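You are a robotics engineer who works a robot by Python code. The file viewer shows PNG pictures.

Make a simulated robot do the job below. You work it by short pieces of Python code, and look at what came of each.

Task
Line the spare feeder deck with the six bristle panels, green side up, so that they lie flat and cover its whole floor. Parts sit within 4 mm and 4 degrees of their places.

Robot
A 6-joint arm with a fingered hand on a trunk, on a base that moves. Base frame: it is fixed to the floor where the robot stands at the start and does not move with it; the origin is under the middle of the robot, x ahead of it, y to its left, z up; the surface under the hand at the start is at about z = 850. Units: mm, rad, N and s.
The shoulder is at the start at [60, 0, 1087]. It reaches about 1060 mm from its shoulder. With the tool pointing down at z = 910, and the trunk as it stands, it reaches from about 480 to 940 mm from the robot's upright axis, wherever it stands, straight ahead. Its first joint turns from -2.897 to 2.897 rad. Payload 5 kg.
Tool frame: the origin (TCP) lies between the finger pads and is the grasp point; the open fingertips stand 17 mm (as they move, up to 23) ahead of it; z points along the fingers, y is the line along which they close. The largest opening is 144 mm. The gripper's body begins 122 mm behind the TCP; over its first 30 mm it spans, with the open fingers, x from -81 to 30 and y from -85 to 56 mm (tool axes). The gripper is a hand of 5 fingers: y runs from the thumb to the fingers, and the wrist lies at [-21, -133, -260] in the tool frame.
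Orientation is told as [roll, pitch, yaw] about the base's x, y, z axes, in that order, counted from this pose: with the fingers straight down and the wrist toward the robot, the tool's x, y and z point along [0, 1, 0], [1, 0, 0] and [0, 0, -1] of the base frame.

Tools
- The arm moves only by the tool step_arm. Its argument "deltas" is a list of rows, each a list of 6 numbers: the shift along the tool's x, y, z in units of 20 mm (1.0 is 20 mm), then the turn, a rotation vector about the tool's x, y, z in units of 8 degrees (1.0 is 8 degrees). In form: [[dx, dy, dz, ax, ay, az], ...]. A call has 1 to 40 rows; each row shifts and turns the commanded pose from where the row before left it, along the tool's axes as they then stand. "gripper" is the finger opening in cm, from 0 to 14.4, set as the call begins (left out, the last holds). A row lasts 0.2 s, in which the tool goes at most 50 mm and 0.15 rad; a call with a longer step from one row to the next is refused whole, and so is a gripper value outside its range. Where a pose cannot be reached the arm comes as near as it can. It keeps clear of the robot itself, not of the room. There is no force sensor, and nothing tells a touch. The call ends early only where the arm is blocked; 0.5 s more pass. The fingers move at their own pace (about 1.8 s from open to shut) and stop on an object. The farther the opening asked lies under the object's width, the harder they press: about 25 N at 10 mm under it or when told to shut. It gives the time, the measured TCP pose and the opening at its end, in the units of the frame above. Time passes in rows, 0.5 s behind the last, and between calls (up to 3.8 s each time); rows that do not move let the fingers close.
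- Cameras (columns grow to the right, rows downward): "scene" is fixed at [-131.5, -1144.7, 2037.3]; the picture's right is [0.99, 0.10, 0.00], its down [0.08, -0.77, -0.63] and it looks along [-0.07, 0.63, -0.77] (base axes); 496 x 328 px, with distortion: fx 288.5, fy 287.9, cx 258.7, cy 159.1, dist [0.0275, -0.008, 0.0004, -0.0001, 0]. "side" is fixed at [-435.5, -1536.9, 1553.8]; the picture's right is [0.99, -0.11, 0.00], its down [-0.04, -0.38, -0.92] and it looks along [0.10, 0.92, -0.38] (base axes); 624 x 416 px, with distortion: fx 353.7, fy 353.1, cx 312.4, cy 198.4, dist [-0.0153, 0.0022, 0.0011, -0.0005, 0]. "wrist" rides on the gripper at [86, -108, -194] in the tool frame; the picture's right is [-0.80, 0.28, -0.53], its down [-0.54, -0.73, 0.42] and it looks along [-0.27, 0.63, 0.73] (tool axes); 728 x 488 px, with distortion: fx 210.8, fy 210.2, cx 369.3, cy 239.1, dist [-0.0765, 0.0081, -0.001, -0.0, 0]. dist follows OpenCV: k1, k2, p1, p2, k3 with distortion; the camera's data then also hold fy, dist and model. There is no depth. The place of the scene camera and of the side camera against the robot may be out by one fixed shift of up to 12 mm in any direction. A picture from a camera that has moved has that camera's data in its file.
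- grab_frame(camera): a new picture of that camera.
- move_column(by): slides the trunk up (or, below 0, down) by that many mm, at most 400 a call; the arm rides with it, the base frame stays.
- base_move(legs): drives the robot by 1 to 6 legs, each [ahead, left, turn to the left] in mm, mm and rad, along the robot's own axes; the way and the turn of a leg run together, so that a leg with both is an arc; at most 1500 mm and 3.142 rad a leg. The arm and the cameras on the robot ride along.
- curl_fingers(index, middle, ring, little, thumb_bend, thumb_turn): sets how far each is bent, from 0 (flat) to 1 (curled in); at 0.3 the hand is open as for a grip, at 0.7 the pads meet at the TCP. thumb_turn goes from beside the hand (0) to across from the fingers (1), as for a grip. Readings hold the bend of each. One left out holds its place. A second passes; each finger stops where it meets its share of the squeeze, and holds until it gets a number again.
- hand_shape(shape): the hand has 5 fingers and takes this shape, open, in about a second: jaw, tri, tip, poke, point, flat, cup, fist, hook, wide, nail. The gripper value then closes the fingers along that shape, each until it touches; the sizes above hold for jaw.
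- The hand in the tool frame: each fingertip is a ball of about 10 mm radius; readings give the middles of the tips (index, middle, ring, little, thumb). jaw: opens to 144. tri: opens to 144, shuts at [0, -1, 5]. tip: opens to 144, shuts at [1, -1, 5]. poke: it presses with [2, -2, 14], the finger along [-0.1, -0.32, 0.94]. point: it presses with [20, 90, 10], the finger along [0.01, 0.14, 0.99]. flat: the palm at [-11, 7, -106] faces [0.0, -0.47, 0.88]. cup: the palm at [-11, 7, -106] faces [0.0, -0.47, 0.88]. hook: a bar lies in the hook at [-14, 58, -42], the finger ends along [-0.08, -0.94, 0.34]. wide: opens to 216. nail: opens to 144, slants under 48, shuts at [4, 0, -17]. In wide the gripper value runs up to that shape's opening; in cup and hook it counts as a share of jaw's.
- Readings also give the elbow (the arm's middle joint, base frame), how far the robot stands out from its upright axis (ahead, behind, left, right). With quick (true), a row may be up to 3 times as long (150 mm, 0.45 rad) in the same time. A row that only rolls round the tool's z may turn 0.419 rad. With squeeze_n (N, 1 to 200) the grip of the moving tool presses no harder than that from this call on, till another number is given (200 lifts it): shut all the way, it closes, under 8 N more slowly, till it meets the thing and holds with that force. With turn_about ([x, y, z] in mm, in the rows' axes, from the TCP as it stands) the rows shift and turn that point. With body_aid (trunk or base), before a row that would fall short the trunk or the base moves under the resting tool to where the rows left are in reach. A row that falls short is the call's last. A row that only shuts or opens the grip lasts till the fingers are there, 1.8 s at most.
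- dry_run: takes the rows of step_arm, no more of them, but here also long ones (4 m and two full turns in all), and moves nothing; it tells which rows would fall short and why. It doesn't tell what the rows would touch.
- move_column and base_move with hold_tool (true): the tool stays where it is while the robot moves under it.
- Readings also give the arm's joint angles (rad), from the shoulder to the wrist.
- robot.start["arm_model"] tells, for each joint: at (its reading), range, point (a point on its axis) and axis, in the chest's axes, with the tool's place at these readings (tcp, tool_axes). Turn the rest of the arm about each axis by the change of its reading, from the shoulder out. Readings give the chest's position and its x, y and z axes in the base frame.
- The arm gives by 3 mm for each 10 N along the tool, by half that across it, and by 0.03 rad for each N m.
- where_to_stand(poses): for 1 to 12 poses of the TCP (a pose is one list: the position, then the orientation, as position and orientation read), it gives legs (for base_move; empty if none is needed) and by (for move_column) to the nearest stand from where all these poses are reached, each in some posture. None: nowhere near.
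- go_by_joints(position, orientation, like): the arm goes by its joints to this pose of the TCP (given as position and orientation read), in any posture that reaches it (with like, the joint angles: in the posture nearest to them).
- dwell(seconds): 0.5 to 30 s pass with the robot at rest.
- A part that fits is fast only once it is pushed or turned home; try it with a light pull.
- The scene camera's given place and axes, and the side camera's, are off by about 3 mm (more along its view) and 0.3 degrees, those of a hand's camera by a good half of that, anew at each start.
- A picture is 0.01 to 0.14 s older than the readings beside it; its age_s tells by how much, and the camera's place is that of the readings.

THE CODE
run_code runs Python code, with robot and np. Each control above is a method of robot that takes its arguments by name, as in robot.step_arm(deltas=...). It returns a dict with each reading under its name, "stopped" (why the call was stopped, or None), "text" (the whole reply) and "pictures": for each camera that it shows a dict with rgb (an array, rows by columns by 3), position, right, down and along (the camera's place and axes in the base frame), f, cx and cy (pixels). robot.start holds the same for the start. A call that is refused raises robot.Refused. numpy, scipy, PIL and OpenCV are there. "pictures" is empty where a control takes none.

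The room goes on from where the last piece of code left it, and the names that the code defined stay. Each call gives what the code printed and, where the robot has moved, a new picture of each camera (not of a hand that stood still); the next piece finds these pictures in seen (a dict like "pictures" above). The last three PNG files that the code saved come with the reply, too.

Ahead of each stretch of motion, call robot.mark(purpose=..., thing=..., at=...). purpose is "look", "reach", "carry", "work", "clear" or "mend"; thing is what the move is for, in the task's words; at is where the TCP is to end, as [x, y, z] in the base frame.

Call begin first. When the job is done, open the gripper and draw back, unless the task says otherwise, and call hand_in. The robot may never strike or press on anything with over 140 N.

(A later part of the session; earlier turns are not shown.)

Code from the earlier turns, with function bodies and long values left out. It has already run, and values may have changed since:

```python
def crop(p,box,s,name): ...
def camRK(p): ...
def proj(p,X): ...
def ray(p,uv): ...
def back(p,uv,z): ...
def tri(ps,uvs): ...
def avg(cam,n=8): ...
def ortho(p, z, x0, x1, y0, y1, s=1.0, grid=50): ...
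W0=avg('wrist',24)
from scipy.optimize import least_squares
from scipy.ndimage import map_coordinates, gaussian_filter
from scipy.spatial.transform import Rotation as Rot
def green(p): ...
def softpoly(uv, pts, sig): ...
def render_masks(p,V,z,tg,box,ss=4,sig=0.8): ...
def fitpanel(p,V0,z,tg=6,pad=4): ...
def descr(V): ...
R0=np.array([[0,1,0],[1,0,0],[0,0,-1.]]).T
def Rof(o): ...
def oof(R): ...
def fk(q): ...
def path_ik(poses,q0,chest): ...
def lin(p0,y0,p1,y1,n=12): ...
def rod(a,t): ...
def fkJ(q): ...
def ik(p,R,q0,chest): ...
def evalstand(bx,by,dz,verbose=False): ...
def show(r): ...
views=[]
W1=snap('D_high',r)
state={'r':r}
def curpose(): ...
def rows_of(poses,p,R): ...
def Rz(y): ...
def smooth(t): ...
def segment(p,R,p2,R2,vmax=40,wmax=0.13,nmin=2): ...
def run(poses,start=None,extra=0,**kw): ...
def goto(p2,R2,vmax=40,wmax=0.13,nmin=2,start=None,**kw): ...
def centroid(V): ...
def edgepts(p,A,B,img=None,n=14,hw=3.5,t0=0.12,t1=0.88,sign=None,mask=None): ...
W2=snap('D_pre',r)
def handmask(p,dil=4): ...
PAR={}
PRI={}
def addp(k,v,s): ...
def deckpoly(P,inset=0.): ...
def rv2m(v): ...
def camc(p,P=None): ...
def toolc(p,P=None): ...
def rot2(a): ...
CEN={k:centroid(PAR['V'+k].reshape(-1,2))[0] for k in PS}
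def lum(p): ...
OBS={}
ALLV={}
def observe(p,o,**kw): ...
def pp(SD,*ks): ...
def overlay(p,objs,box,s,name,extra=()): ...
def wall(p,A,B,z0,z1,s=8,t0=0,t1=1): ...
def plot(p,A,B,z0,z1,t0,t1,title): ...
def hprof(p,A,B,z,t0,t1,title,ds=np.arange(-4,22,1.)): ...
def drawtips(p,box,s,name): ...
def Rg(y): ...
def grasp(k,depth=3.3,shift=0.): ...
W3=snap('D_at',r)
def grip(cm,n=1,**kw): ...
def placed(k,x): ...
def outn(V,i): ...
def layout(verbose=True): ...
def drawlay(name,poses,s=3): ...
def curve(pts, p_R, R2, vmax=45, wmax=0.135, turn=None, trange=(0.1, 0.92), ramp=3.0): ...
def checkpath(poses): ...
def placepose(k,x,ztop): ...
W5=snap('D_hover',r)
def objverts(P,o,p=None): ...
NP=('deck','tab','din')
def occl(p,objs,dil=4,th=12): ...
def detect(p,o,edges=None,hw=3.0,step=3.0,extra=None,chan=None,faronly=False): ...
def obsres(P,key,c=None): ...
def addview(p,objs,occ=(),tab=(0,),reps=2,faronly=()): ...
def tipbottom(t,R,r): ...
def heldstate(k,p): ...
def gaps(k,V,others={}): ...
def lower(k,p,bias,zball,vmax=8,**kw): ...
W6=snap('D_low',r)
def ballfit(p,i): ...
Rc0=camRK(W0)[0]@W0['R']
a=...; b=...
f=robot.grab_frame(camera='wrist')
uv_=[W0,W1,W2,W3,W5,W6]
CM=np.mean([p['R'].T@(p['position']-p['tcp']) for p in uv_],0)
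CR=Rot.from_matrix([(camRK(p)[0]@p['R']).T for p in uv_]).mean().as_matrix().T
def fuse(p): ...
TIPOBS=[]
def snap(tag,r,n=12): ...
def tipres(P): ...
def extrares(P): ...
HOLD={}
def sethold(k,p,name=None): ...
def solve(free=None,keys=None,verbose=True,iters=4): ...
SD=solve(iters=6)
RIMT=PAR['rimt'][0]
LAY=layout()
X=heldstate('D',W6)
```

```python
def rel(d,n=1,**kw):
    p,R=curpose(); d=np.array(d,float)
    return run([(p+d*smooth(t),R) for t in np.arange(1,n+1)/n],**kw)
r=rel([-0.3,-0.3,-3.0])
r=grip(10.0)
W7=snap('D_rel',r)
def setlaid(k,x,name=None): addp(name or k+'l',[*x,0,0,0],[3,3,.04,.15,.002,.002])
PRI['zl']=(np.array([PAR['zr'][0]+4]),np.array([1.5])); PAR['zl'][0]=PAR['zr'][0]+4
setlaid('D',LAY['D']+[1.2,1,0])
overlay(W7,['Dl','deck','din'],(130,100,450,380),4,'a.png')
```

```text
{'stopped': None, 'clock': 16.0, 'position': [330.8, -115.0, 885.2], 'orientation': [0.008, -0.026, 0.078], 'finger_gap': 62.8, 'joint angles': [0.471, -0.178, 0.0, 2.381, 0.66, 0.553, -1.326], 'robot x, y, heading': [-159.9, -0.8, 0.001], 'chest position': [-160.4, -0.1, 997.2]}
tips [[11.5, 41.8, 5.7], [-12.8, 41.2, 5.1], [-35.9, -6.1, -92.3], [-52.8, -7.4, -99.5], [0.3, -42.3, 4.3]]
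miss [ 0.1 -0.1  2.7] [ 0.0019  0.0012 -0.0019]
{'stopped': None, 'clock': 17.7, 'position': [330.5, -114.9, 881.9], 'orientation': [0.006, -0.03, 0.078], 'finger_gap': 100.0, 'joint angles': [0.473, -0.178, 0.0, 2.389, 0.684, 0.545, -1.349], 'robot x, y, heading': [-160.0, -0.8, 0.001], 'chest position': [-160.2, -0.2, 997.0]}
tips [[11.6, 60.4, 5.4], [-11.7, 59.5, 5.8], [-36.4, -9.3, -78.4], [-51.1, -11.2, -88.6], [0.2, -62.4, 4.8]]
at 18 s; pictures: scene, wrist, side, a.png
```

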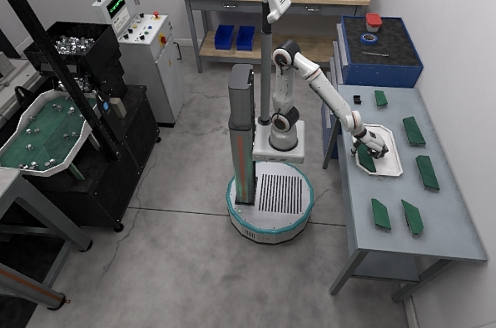

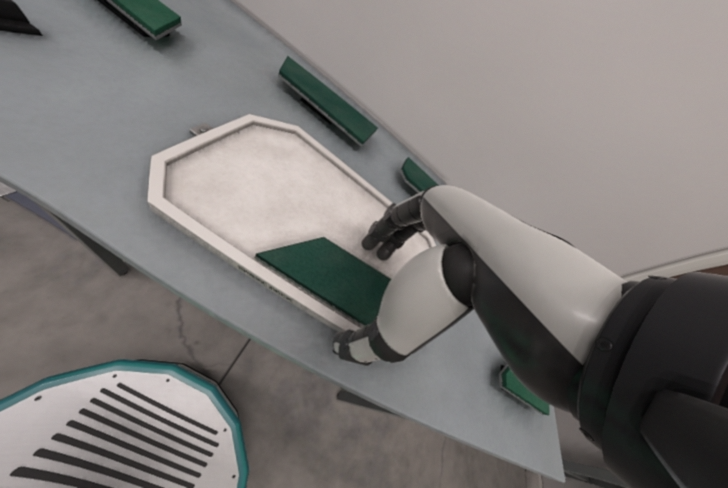

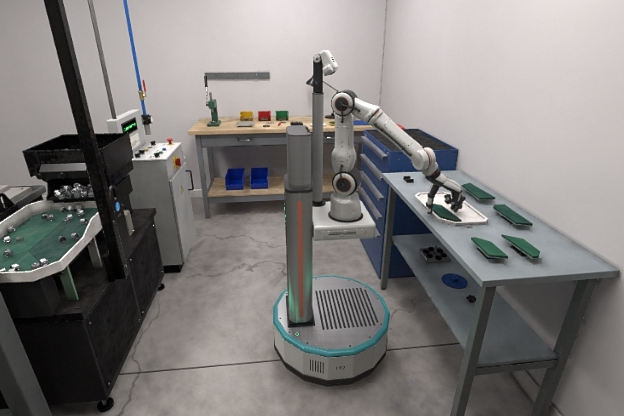

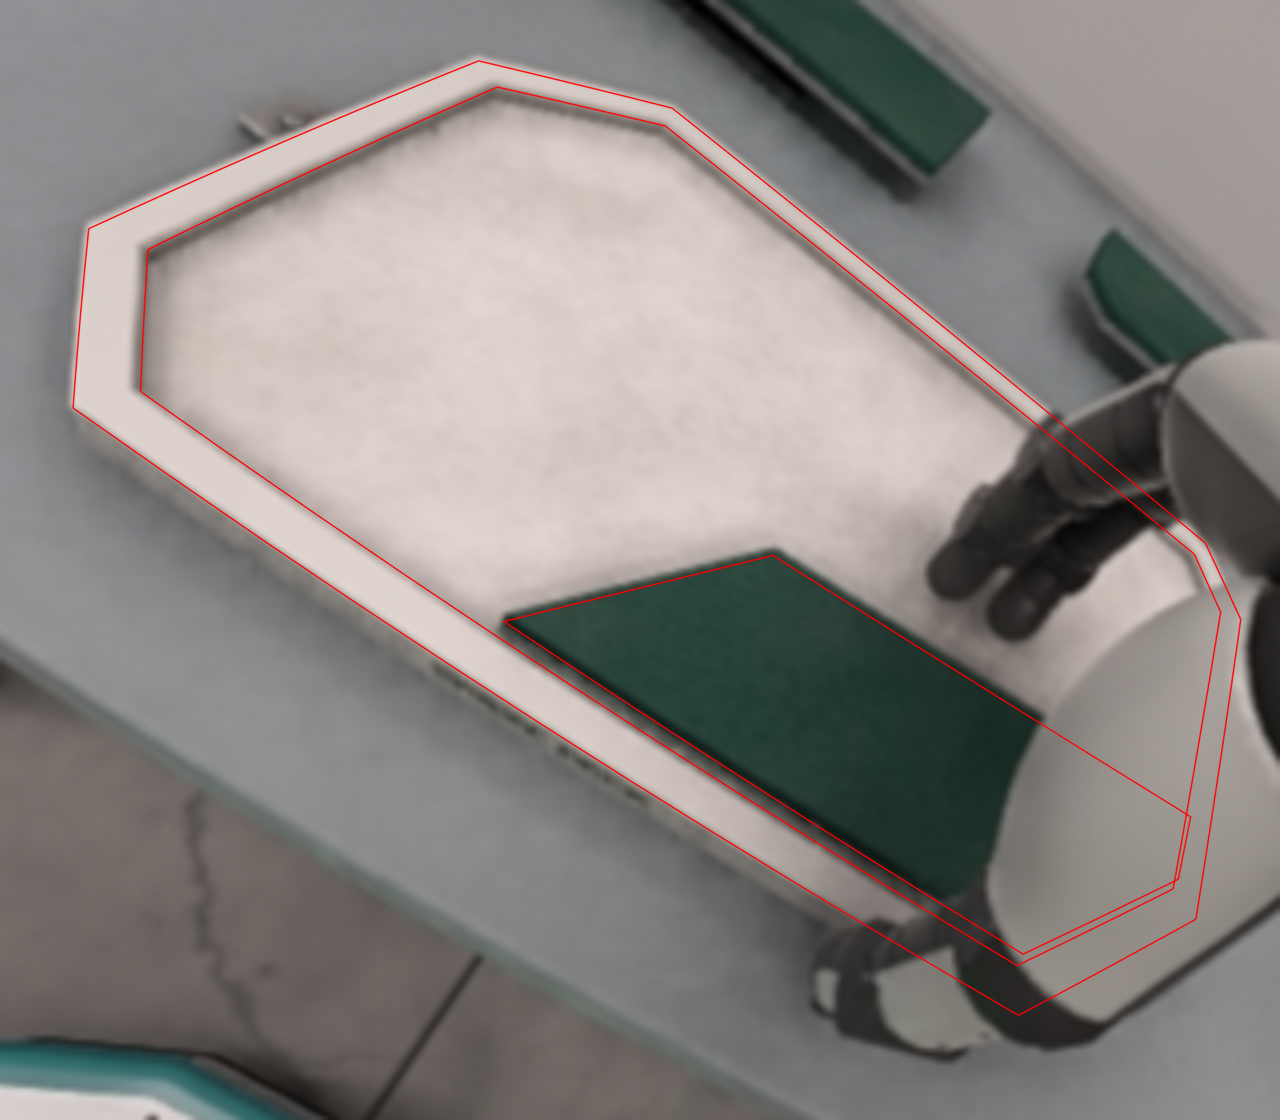

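```python
def addview(p,objs,occ=(),tab=(0,),reps=2,faronly=(),edges={},full=True):
    for rep in range(reps):
        for o in objs:
            ex=occl(p,[a for a in occ if a!=o and o[1:2]!='h' and not(o[1:2]=='l' and a[1:2]=='l')]) if occ else None
            observe(p,o,extra=ex,faronly=o in faronly,edges=edges.get(o))
        if tab: observe(p,'tab',edges=list(tab),extra=occl(p,occ) if occ else None)
        if rep<reps-1 or not full: SD=solve(free=(['v'+p['tag']] if 'tcp' in p else [])+[o for o in objs if o not in NP and len(o)>1],keys=[k for k in OBS if k[0]==p['tag']],verbose=False if rep<reps-1 else p['tag'])
    return solve(verbose=p['tag']) if full else SD
def laidstate(k,name=None,others={}):
    x=PAR[name or k+'l']; d=x[:3]-LAY[k]; d[2]=(d[2]+np.pi)%(2*np.pi)-np.pi; print(k,'laid off nominal',np.round(d,3),np.round(x[3:],3)); V=placed(k,x[:3]); gaps(k,V,others); return V
SD=addview(W7,['Dl','deck','din','A','B','C','F'],occ=['Dl'],faronly=['Dl'])
pp(SD,'zp','zr','zl','Dl','vD_rel'); LAY=layout(False); laidstate('D')
Di=deckpoly(PAR,RIMT)
plot(W7,Di[6],Di[7],850,872,.2,.8,'deck inner left')
plot(W7,Di[0],Di[1],850,872,.1,.5,'deck inner far')
VA=PAR['VA'].reshape(-1,2); plot(W7,VA[3],VA[2],860,886,.6,.95,'A near')
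VC=PAR['VC'].reshape(-1,2); plot(W7,VC[1],VC[2],860,886,.2,.8,'C end')
V=placed('D',PAR['Dl'][:3]); plot(W7,V[4],V[3],856,878,.2,.6,'D near')
overlay(W7,['Dl','deck','din'],(230,210,400,350),7,'a.png')
```

```text
D_rel/Dl:43,0.03 D_rel/deck:177,0.05 D_rel/din:82,0.05 D_rel/A:81,0.06 D_rel/B:19,0.04 D_rel/C:28,0.06 D_rel/F:19,0.07 D_rel/tab:190,0.18
zp [880.188] +- [0.888]
zr [865.659] +- [0.875]
zl [870.093] +- [1.414]
Dl [331.779, -116.005, 0.005, 0.004, -0.0, -0.0] +- [1.215, 0.462, 0.005, 0.15, 0.002, 0.002]
vD_rel [-0.1549, -0.5563, -0.2335, -0.0003, 0.0007, 0.0002] +- [0.194, 0.207, 0.189, 0.001, 0.001, 0.0]
D laid off nominal [3.538 0.731 0.006] [ 0.004 -0.    -0.   ]
D gaps: rim2 [1.3 1.9] | rim3 [4.6 4.2] | rim4 [4.8 4.2]
deck inner left
872:205/-5 871:206/-5 870:205/-5 869:202/-5 868:193/-5 867:178/-5 866:159/-5 865:139/-4 864:121/-4 863:107/-4 862:100/-4 861:101/-4 860:110/-4 859:126/-4 858:141/-4 857:151/-5 856:158/-5 855:162/-5 854:166/-5 853:170/-5 852:173/-5 851:176/-5
deck inner far
872:196/-5 871:199/-5 870:198/-5 869:196/-5 868:192/-5 867:182/-5 866:169/-5 865:153/-4 864:138/-4 863:126/-4 862:119/-4 861:120/-4 860:129/-4 859:145/-4 858:161/-5 857:173/-5 856:179/-5 855:183/-5 854:184/-6 853:185/-6 852:186/-6 851:188/-6
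A near
886:60/19 885:61/19 884:61/19 883:60/19 882:59/19 881:55/19 880:49/18 879:43/18 878:38/17 877:36/15 876:37/13 875:42/11 874:53/8 873:67/6 872:79/4 871:85/2 870:82/1 869:72/1 868:57/1 867:42/1 866:31/2 865:26/2 864:25/2 863:27/2 862:28/2 861:30/2
C end
886:64/28 885:64/28 884:64/28 883:64/27 882:61/26 881:52/24 880:40/22 879:32/19 878:30/18 877:30/16 876:29/14 875:31/11 874:41/8 873:56/4 872:65/1 871:68/-0 870:67/-0 869:62/-0 868:52/0 867:44/1 866:42/2 865:43/2 864:43/3 863:42/3 862:42/3 861:43/3
D near
878:51/20 877:51/20 876:51/20 875:52/20 874:52/19 873:51/19 872:50/18 871:47/17 870:42/16 869:36/15 868:30/13 867:26/11 866:25/10 865:29/8 864:36/7 863:45/5 862:54/4 861:62/3 860:69/3 859:75/2 858:82/1 857:88/0
at 18 s; pictures: a.png
```

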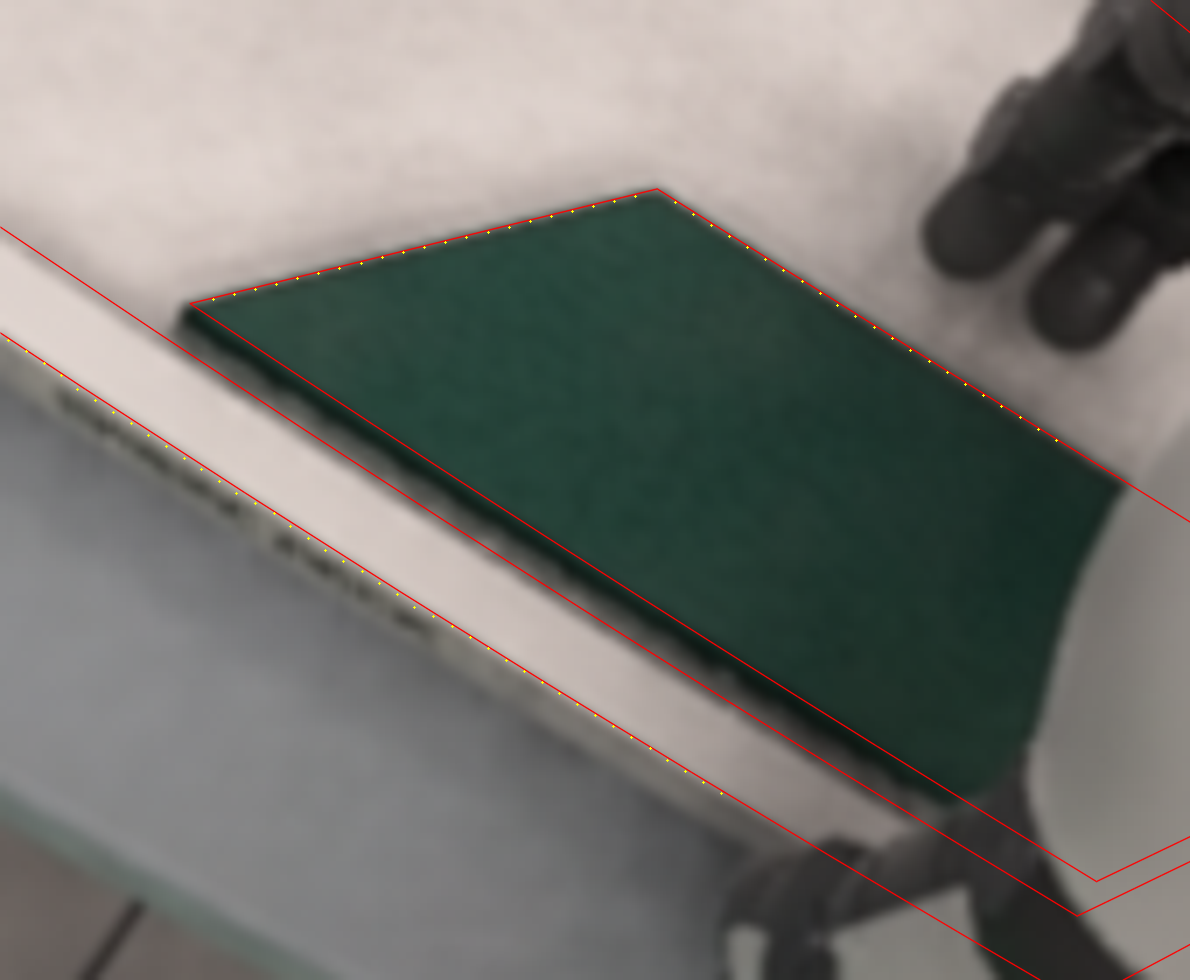

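```python
def tipsw(p):
    t,R=toolc(p); return t+np.array(p['r']['fingertips'])[[0,1,4]]@R.T
T=tipsw(W7); V=placed('D',PAR['Dl'][:3]); n=outn(V,0); print(np.round(T,1),[round(n@(t[:2]-V[0])-10,1) for t in T[:2]])
free=np.mean([n@(t[:2]-V[0])-10 for t in T[:2]]); dz=871.3-T[:2,2].mean()
p,R=toolc(W7); N=np.r_[n,0]
a=p-N*(free-1.0)+[0,0,dz]; b=a-N*(1.0+4.3+2.2)+[0,-1.5,0]
path=[(p-N*3+[0,0,dz*0.45],R),(p-N*9+[0,0,dz*0.95],R),(a,R),((a+b)/2,R),(b,R)]
robot.mark(purpose='work',thing='slide the first bristle panel into the deck corner',at=[float(v) for v in b])
r=run(path,start=(p,R),extra=1)
W8=snap('D_push',r); setlaid('D',LAY['D']+[-0.7,-0.5,0],'Dl2')
SD=addview(W8,['Dl2','deck','din','A','B','C','F'],occ=['Dl2'],faronly=['Dl2'])
pp(SD,'zp','zr','zl','Dl2','vD_push'); LAY=layout(False); laidstate('D','Dl2')
overlay(W8,['Dl2','deck','din'],(230,210,400,350),7,'a.png')
```

```text
[[ 389.7  -98.7  878.6]
 [ 390.6 -122.   878. ]
 [ 268.2 -119.8  875.5]] [np.float64(15.2), np.float64(14.2)]
{'stopped': None, 'clock': 19.2, 'position': [311.0, -117.4, 875.1], 'orientation': [0.005, -0.034, 0.078], 'finger_gap': 100.8, 'joint angles': [0.511, -0.216, 0.0, 2.447, 0.737, 0.555, -1.436], 'robot x, y, heading': [-159.9, -0.8, 0.001], 'chest position': [-160.2, -0.1, 997.0]}
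tips [[11.4, 60.7, 6.4], [-12.3, 61.0, 6.7], [-35.8, -10.4, -77.7], [-52.0, -12.5, -87.7], [0.2, -62.4, 4.8]]
miss [ 1.9  0.9 -0. ] [-0.0012 -0.0049 -0.0007]
D_push/Dl2:29,0.03 D_push/deck:178,0.06 D_push/din:80,0.03 D_push/A:77,0.06 D_push/B:23,0.05 D_push/C:21,0.07 D_push/tab:181,0.17
zp [880.17] +- [0.866]
zr [865.647] +- [0.852]
zl [870.061] +- [1.329]
Dl2 [327.382, -117.243, -0.005, -0.0, -0.0, 0.0] +- [1.289, 0.454, 0.007, 0.15, 0.002, 0.002]
vD_push [-0.0929, 0.0273, 0.2535, 0.0004, -0.0008, 0.0004] +- [0.183, 0.201, 0.217, 0.001, 0.001, 0.001]
D laid off nominal [-0.876 -0.479 -0.004] [-0. -0.  0.]
D gaps: rim2 [-0.3  0.6] | rim3 [-0.1  0. ] | rim4 [-0.2  0.8]
at 19 s; pictures: scene, wrist, side, a.png
```

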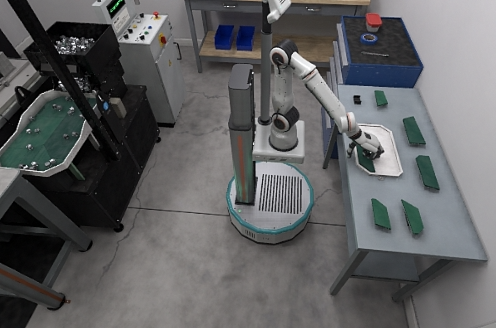

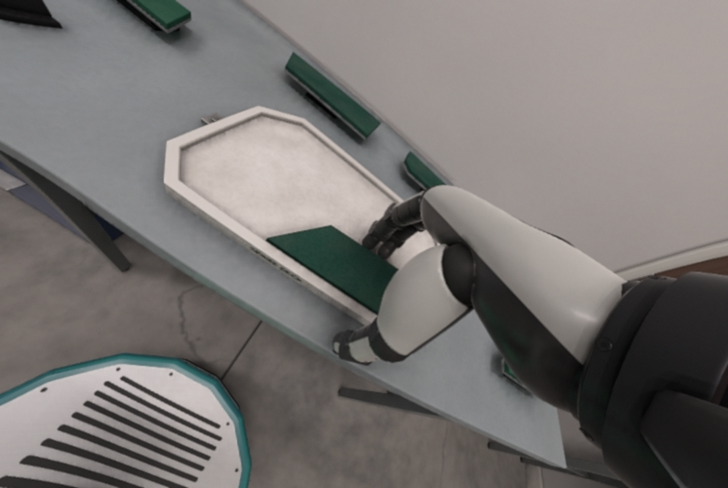

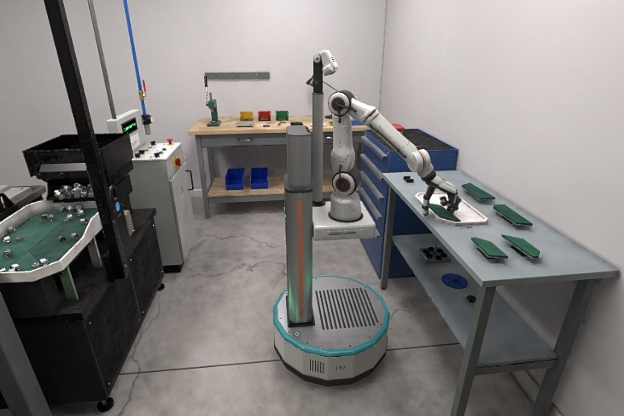

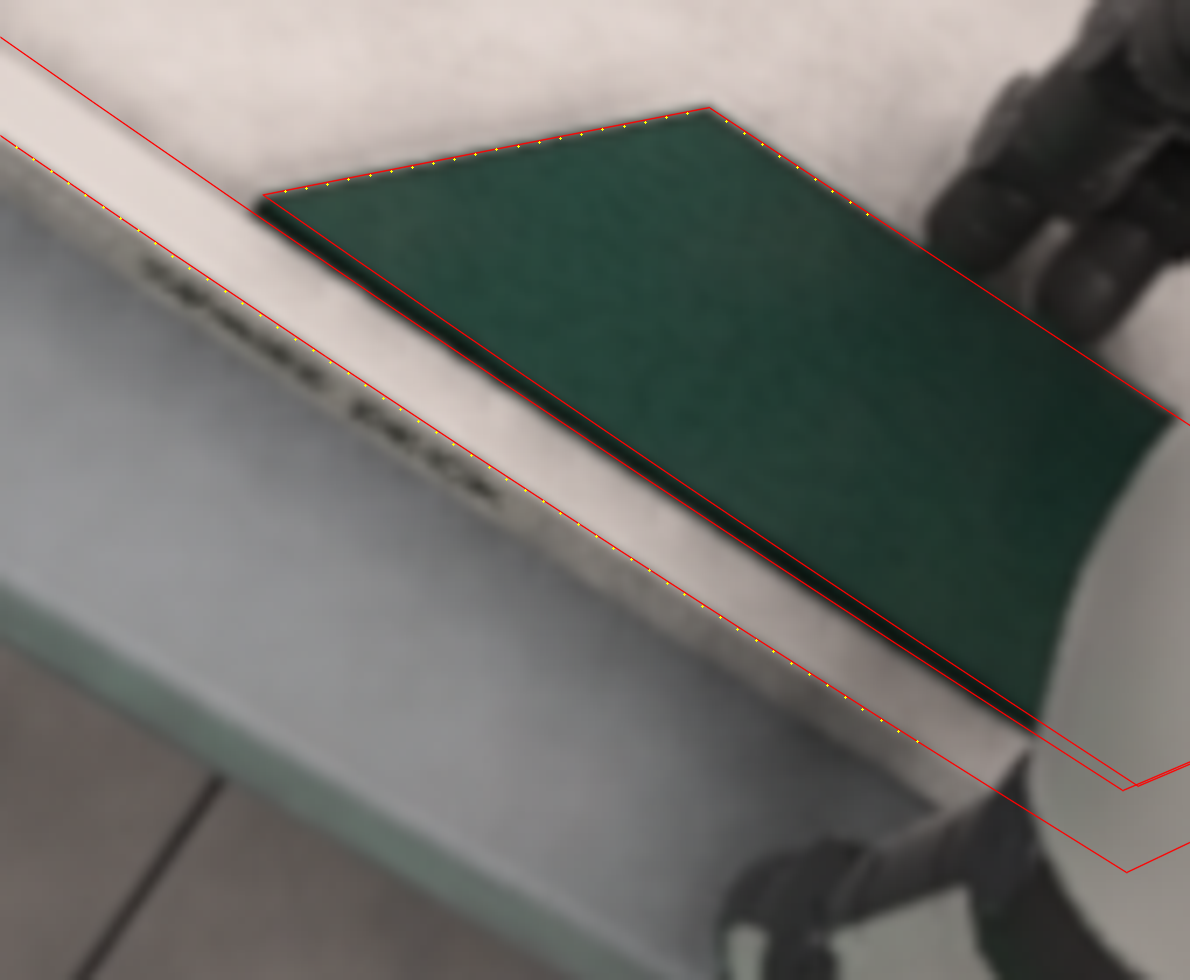

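```python
TILT=Rot.from_rotvec([-0.014,0,0]).as_matrix()
g,y,w=grasp('F'); print(g,np.degrees(y),w)
p,R=state['cmd']; p,R=curpose()
path=curve([p,p+[8,0,22],p+[15,-20,62],g+[0,30,58],g+[0,0,30],g],R,Rg(y),trange=(0.1,0.8))
checkpath(path); print(np.round([a for a,b in path]))
robot.mark(purpose='reach',thing='second bristle panel (far-left place)',at=[float(v) for v in g])
r=run(path,extra=1,gripper=9.4)
W9=snap('F_at',r)
SD=addview(W9,['F','E','deck','din','B'],occ=['Dl2'])
pp(SD,'zp','zr','mount','vF_at','VF'); print(grasp('F'),toolc(W9)[0])
overlay(W9,['F','E','deck','din','B','Dl2','A'],(0,0,560,440),2.5,'a.png')
```

```text
[ 352.8631245  -461.91547009  882.17036062] 0.17554464280743323 61.04139182158811
rows 13 min [ 0.5  -0.24  1.57  0.43  0.56 -1.7 ] max [ 0.99  0.47  2.43  0.69  1.04 -1.31] step 0.12 err 0.0
every row is in reach
fingertips at the last pose, as now bent (base frame): [[414.0, -451.0, 876.0], [414.0, -475.0, 876.0], [342.0, -499.0, 960.0], [340.0, -515.0, 970.0], [291.0, -463.0, 877.0]]
[[ 313. -118.  882.]
 [ 319. -121.  902.]
 [ 325. -143.  927.]
 [ 330. -184.  934.]
 [ 334. -226.  937.]
 [ 338. -267.  938.]
 [ 342. -309.  939.]
 [ 345. -351.  938.]
 [ 349. -393.  937.]
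 [ 352. -434.  932.]
 [ 353. -458.  909.]
 [ 353. -462.  889.]
 [ 353. -462.  882.]]
{'stopped': None, 'clock': 22.8, 'position': [353.7, -462.7, 882.6], 'orientation': [-0.001, -0.009, 0.006], 'finger_gap': 93.1, 'joint angles': [0.988, 0.473, 0.0, 1.571, 0.478, 0.997, -1.695], 'robot x, y, heading': [-159.9, -0.8, 0.001], 'chest position': [-160.1, -1.3, 997.1]}
tips [[11.9, 56.4, 6.2], [-11.9, 56.6, 4.9], [-36.4, -10.3, -78.6], [-52.0, -12.5, -87.7], [-0.2, -58.6, 3.4]]
miss [ 0.8 -0.8  0.4] [-0.001   0.005   0.0029]
F_at/F:58,0.10 F_at/E:38,0.06 F_at/deck:124,0.10 F_at/din:53,0.11 F_at/B:89,0.08 F_at/tab:148,0.19
zp [880.325] +- [0.857]
zr [865.47] +- [0.846]
mount [-0.6888, 1.7103, 0.275, -0.0016, 0.0003, 0.0011] +- [0.575, 0.736, 0.861, 0.001, 0.0, 0.001]
vF_at [-0.0861, 0.0723, -0.072, -0.0003, 0.0005, -0.0006] +- [0.241, 0.275, 0.24, 0.001, 0.001, 0.001]
VF [383.739, -426.795, 384.13, -531.418, 320.771, -514.42, 324.284, -385.424, 341.255, -385.253] +- [0.821, 0.775, 0.928, 1.196, 0.815, 0.909, 0.777, 0.647, 0.873, 0.659]
(array([ 353.03941516, -461.4574696 ,  882.32514005]), np.float64(0.0037357076056790564), np.float64(61.658661903139084)) [ 353.9301443  -462.62156578  882.51281123]
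at 23 s; pictures: scene, wrist, side, a.png
```

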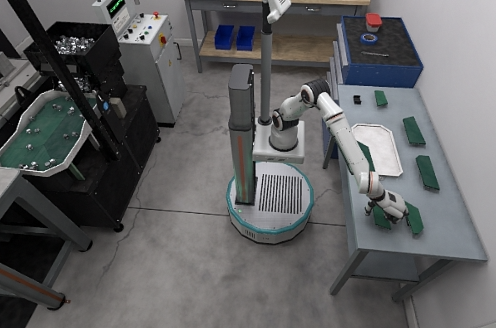

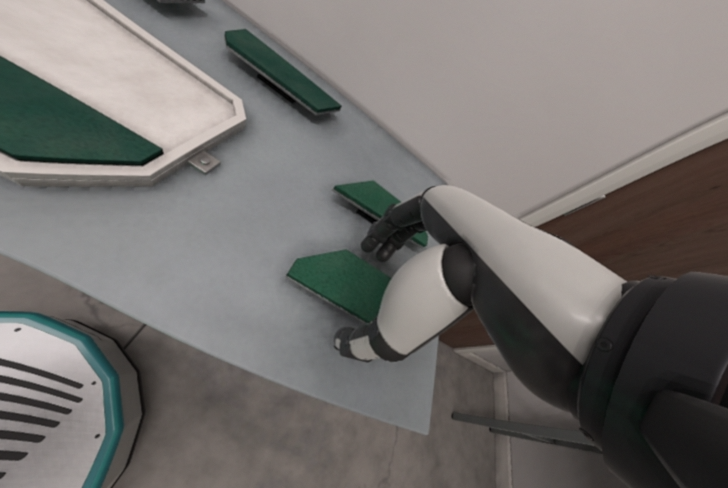

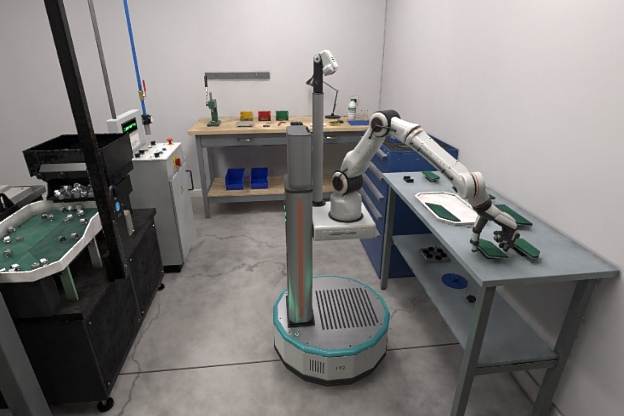

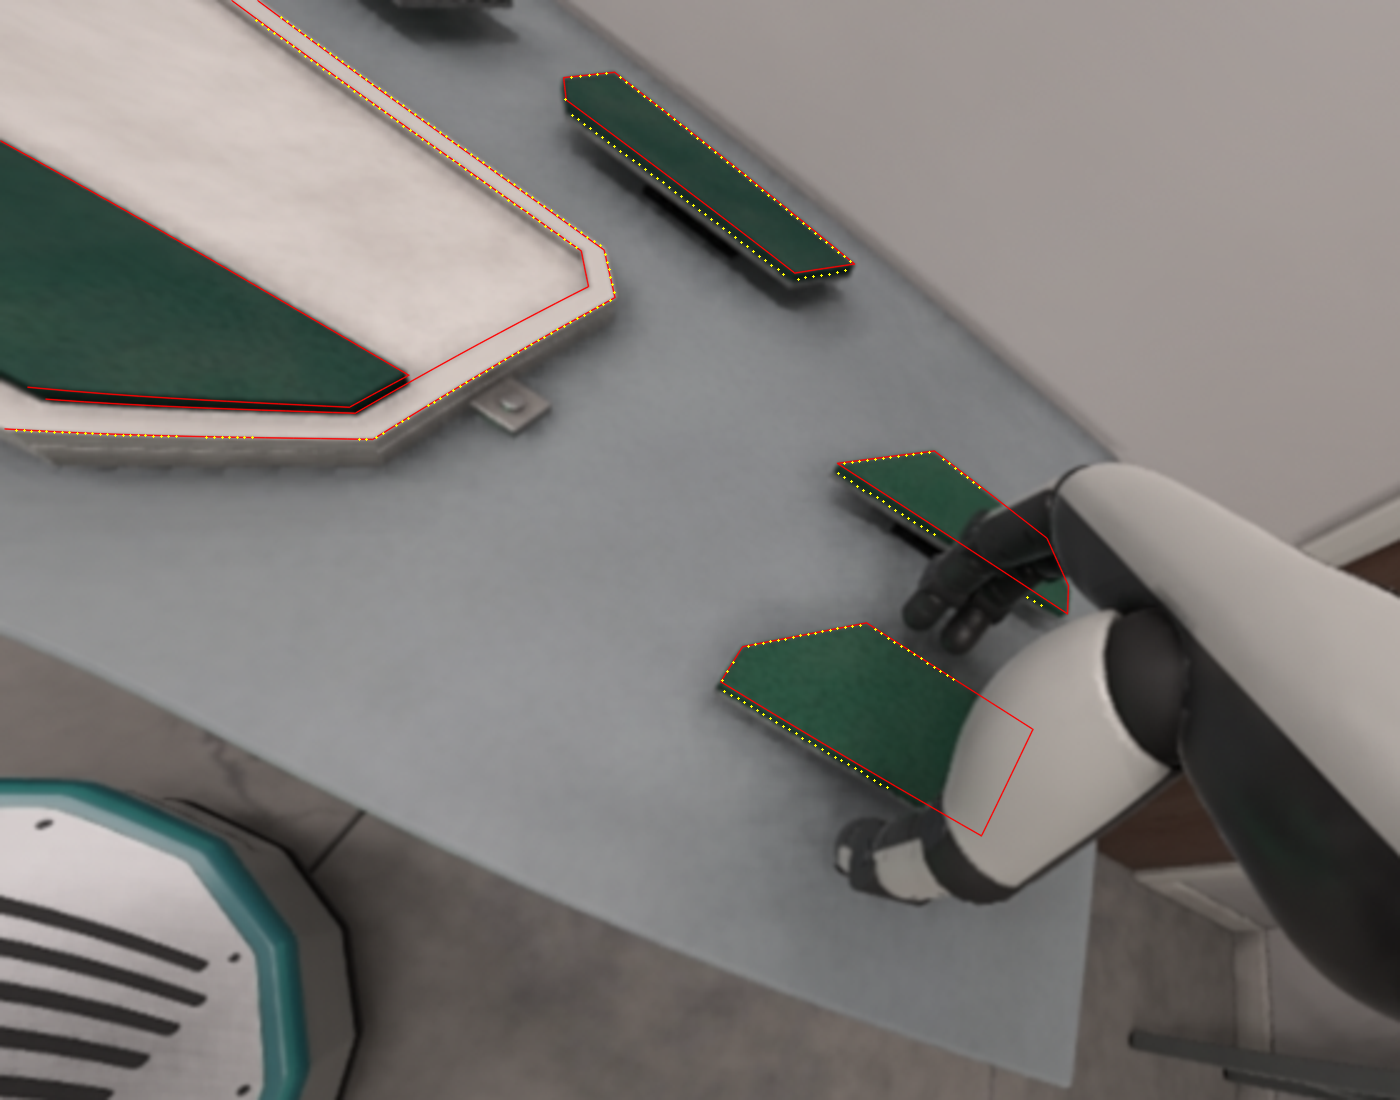

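```python
r=grip(4.4,squeeze_n=9)
W10=snap('F_grip',r); sethold('F',W9)
SD=addview(W10,['Fh','E','deck','B'],occ=['Dl2','Fh'],full=False); pp(SD,'Fh')
assert 54<r['finger_gap']<63
LAY=layout(False)
tp,tR=placepose('F',LAY['F']+[-2.8,-1.2,0],PAR['zp'][0]+12)
p,R=toolc(W10)
path=curve([p,p+[0,0,42],tp+[-10,-60,32],tp],R,tR); checkpath(path)
robot.mark(purpose='carry',thing='second bristle panel to the far-left corner of the deck',at=[float(v) for v in tp-[0,0,12]])
r=run(path,start=(p,R),extra=1)
W11=snap('F_hover',r); sethold('F',W9,'Fh2')
SD=addview(W11,['Fh2','deck','din','C','A'],occ=['Dl2','Fh2'])
pp(SD,'zp','zr','deck','Fh','Fh2','vF_hover'); LAY=layout()
def heldstate(k,p,name=None,others={}):
    name=name or k+'h'
    X,dn=objverts(PAR,name,p); t,R=toolc(p); h=PAR[name]; B=R@R0.T; Rb=B@Rot.from_euler('zyx',[h[5],h[4],h[3]]).as_matrix()
    c=t+B@h[:3]; yaw=np.arctan2(Rb[1,0],Rb[0,0]); d=np.r_[c[:2],yaw]-LAY[k]; d[2]=(d[2]+np.pi)%(2*np.pi)-np.pi
    print(k,'off nominal',np.round(d,3),'top z',np.round(X[:,2],1),'tip bottoms',np.round(tipbottom(t,R,p['r'])[:,2],1)); gaps(k,X[:,:2],others); return X
heldstate('F',W11,'Fh2')
overlay(W11,['Fh2','deck','din','Dl2','C','A'],(100,60,560,460),3,'a.png')
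```

```text
{'stopped': None, 'clock': 24.3, 'position': [353.7, -462.7, 882.3], 'orientation': [-0.001, -0.007, 0.006], 'finger_gap': 58.2, 'joint angles': [0.988, 0.473, 0.0, 1.571, 0.478, 0.997, -1.695], 'robot x, y, heading': [-159.9, -0.8, 0.001], 'chest position': [-160.0, -1.4, 997.0]}
tips [[13.0, 37.3, 5.6], [-12.9, 37.8, 4.9], [-34.6, -9.5, -85.6], [-51.0, -9.8, -93.8], [-0.3, -41.7, 3.5]]
F_grip/Fh:39,0.07 F_grip/E:37,0.06 F_grip/deck:115,0.07 F_grip/B:87,0.09 F_grip/tab:149,0.20
Fh [-1.209, -3.55, -2.22, 0.002, 0.009, 0.001] +- [0.295, 0.127, 0.374, 0.007, 0.007, 0.005]
rows 15 min [-0.06 -0.    1.58 -0.22  0.39 -1.68] max [0.98 0.46 2.1  0.48 1.   0.06] step 0.24 err 0.0
every row is in reach
fingertips at the last pose, as now bent (base frame): [[497.0, 54.0, 890.0], [498.0, 29.0, 890.0], [449.0, 6.0, 979.0], [449.0, -10.0, 988.0], [418.0, 41.0, 890.0]]
{'stopped': None, 'clock': 28.0, 'position': [461.6, 41.9, 892.6], 'orientation': [-0.002, -0.011, -0.003], 'finger_gap': 56.7, 'joint angles': [-0.049, 0.065, 0.0, 2.096, -0.194, 0.377, 0.04], 'robot x, y, heading': [-159.9, -0.8, 0.001], 'chest position': [-160.0, -0.2, 996.7]}
tips [[13.0, 37.3, 5.6], [-11.4, 36.2, 5.5], [-36.2, -6.9, -92.8], [-51.8, -8.4, -100.0], [1.4, -42.5, 3.3]]
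miss [ 0.5  0.1 -1.9] [-0.0002 -0.0019  0.0001]
F_hover/Fh2:39,0.06 F_hover/deck:134,0.07 F_hover/din:29,0.10 F_hover/C:128,0.09 F_hover/A:76,0.07
zp [880.283] +- [0.827]
zr [865.486] +- [0.818]
deck [394.39, -48.726, 0.006, 364.167, 224.234, 48.925, 27.044, 57.126, 37.307] +- [0.725, 0.556, 0.001, 0.25, 0.207, 0.171, 0.215, 0.191, 0.102]
Fh [-1.259, -3.468, -2.247, 0.001, 0.01, 0.001] +- [0.371, 0.274, 0.927, 0.008, 0.007, 0.006]
Fh2 [-1.881, -3.366, -2.164, 0.002, 0.005, -0.002] +- [0.376, 0.274, 0.928, 0.008, 0.007, 0.006]
vF_hover [-0.9173, 0.4676, 0.2673, -0.0001, 0.0009, 0.0023] +- [0.144, 0.155, 0.151, 0.0, 0.001, 0.0]
half gap 1.0 rim gap 1.1
A1 rim [1.3 0.7]; B2 rim [0.7 1.1]; B3 rim [0.8 2. ]; B4 rim [1.5 1.6]; C3 rim [1. 1.]; D1 rim [0.4 0.8]; D2 rim [0.9 1.4]; D3 rim [1.  1.1]; E0 rim [1.1 1.2]; E1 rim [-0.9  0.8]; E2 rim [3.7 1.1]; F0 rim [0.6 1.1]; F3 rim [1.6 1.6]; F4 rim [1.6 1.4]; D0 cut0 [1.2 0.9]; E3 cut0 [0.9 0.8]; A0 cut0 [0.9 1.1]; C0 cut0 [1.1 0.7]; A2 cut1 [0.9 1.2]; C2 cut1 [0.7 1. ]; F2 cut1 [0.7 1.2]; B0 cut1 [1.2 0.7]; D4 cut2 [1.  0.8]; E4 cut2 [0.8 1. ]; A3 cut3 [1.  0.8]; C1 cut3 [0.8 1. ]; F1 cut4 [1.9 1.1]; B1 cut4 [1.1 1.8]
F off nominal [-3.95e+00  1.02e-01 -1.00e-03] top z [891.2 891.1 890.8 891.  891.1] tip bottoms [878.  878.1 879.5]
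F gaps: rim0 [4.5 5.2] | rim6 [1.4 1.5] | rim7 [4.2 4.1]
at 28 s; pictures: scene, wrist, side, a.png
```

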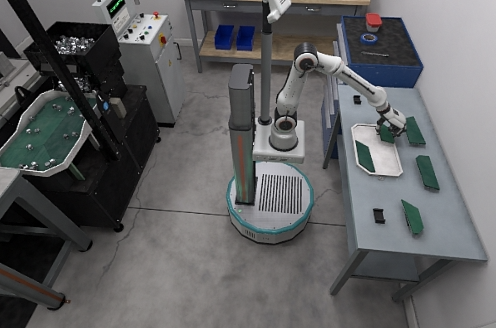

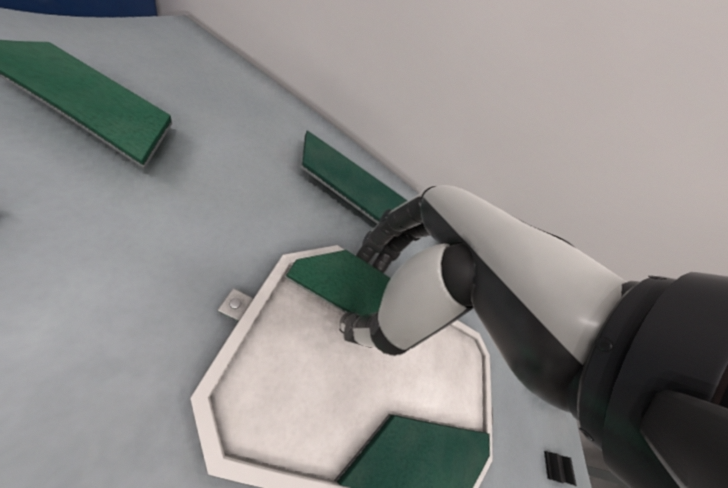

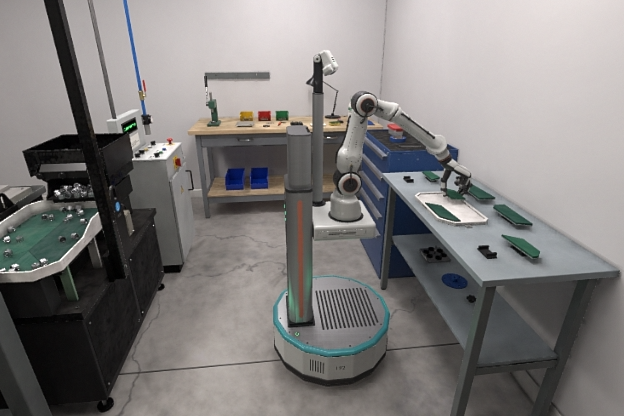

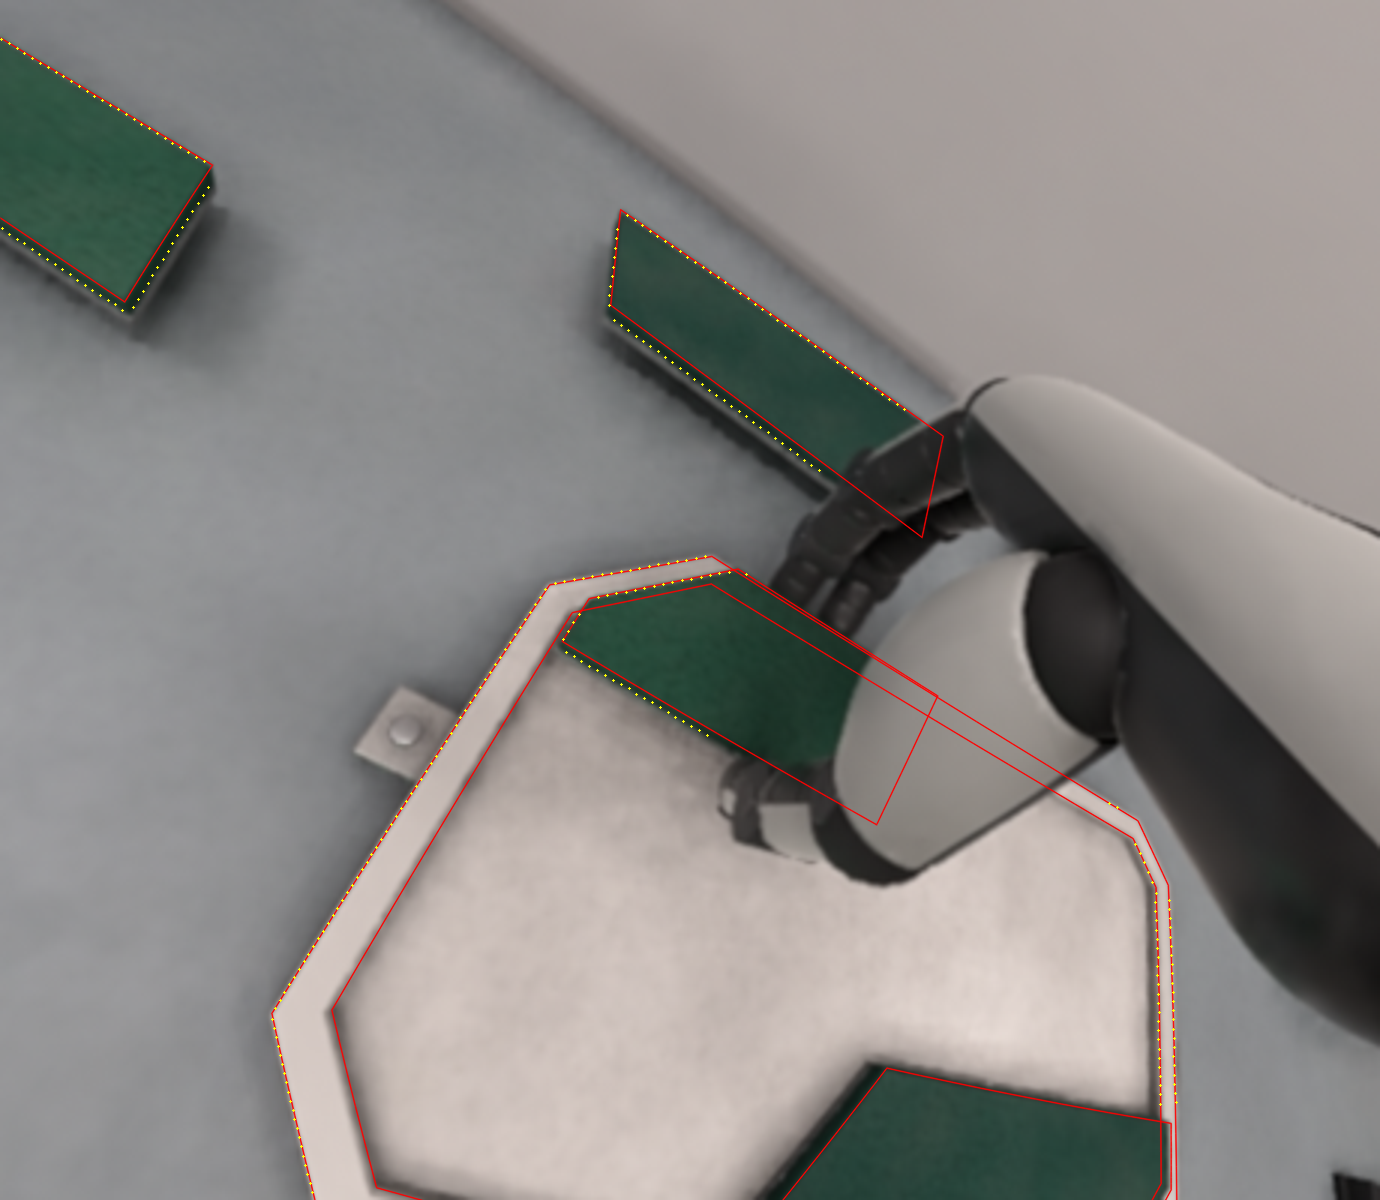

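```python
def placepose(k,x,ztop,name=None):
    h=PAR[name or k+'h']; Rh=Rot.from_euler('zyx',[h[5],h[4],h[3]]).as_matrix(); B=rv2m([0,0,x[2]])@Rh.T
    return np.r_[x[:2],ztop]-B@h[:3],B@R0
def lower(k,p,name,bias,zball,vmax=8,**kw):
    tp,tR=placepose(k,LAY[k]+bias,880.,name); tp[2]+=zball-tipbottom(tp,tR,p['r'])[:,2].min()
    return goto(tp,tR,start=toolc(p),vmax=vmax,extra=1,**kw)
r=lower('F',W11,'Fh2',np.array([-3.2,-0.6,0]),PAR['zr'][0]+1.3)
W12=snap('F_low',r); sethold('F',W9,'Fh3'); PAR['Fh3']=PAR['Fh2'].copy()
SD=addview(W12,['Fh3','deck','din','C','A'],occ=['Dl2','Fh3'],full=False); pp(SD,'Fh3')
X=heldstate('F',W12,'Fh3')
Di=deckpoly(PAR,RIMT); mg=min(outn(Di,d)@(Di[d]-v) for d in range(8) for v in X[:,:2]); print('min gap',mg)
if mg>0.9:
    r=grip(9.6)
    W13=snap('F_rel',r); setlaid('F',LAY['F']+[-1.5,-0.6,0])
    SD=addview(W13,['Fl','deck','din','C','A'],occ=['Dl2','Fl'])
    pp(SD,'zl','Fl'); laidstate('F')
    overlay(W13,['Fl','deck','din'],(230,210,400,350),7,'a.png')
```

```text
{'stopped': None, 'clock': 29.8, 'position': [461.7, 40.7, 883.9], 'orientation': [0.0, -0.004, -0.002], 'finger_gap': 56.7, 'joint angles': [-0.044, 0.08, 0.0, 2.098, -0.183, 0.363, 0.031], 'robot x, y, heading': [-159.9, -0.8, 0.001], 'chest position': [-160.1, -0.1, 996.7]}
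tips [[13.0, 37.3, 5.6], [-11.4, 36.2, 5.5], [-36.2, -6.9, -92.8], [-51.8, -8.4, -100.0], [1.4, -42.5, 3.3]]
miss [ 0.3 -1.4  1.7] [ 0.0019  0.0015 -0.0024]
F_low/Fh3:39,0.09 F_low/deck:131,0.07 F_low/din:23,0.06 F_low/C:127,0.07 F_low/A:78,0.09
Fh3 [-1.763, -3.303, -2.293, 0.002, 0.01, -0.001] +- [0.303, 0.128, 0.375, 0.008, 0.007, 0.005]
F off nominal [-3.578e+00 -1.457e+00 -2.000e-03] top z [881.4 881.4 881.7 881.7 881.6] tip bottoms [868.4 868.5 870.4]
F gaps: rim0 [4.1 4.8] | rim6 [2.9 3.1] | rim7 [5. 5.]
min gap 2.944328455499034
{'stopped': None, 'clock': 31.5, 'position': [460.0, 40.1, 883.2], 'orientation': [-0.001, 0.001, -0.002], 'finger_gap': 96.5, 'joint angles': [-0.044, 0.082, 0.0, 2.098, -0.185, 0.365, 0.033], 'robot x, y, heading': [-159.9, -0.8, 0.001], 'chest position': [-160.0, -0.1, 996.7]}
tips [[12.0, 58.7, 4.3], [-13.3, 58.9, 5.1], [-34.9, -10.3, -80.0], [-51.7, -11.4, -89.9], [0.8, -59.9, 3.3]]
F_rel/Fl:59,0.04 F_rel/deck:143,0.07 F_rel/din:52,0.13 F_rel/C:127,0.06 F_rel/A:77,0.09
zl [870.27] +- [0.967]
Fl [458.981, 37.076, 0.045, 0.002, 0.0, -0.0] +- [0.497, 0.286, 0.005, 0.149, 0.002, 0.002]
F laid off nominal [-3.737 -2.242  0.047] [ 0.002  0.    -0.   ]
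F gaps: rim0 [6.4 1.8] | rim6 [4.9 4.2] | rim7 [8.8 5.8]
at 32 s; pictures: scene, wrist, side, a.png
```

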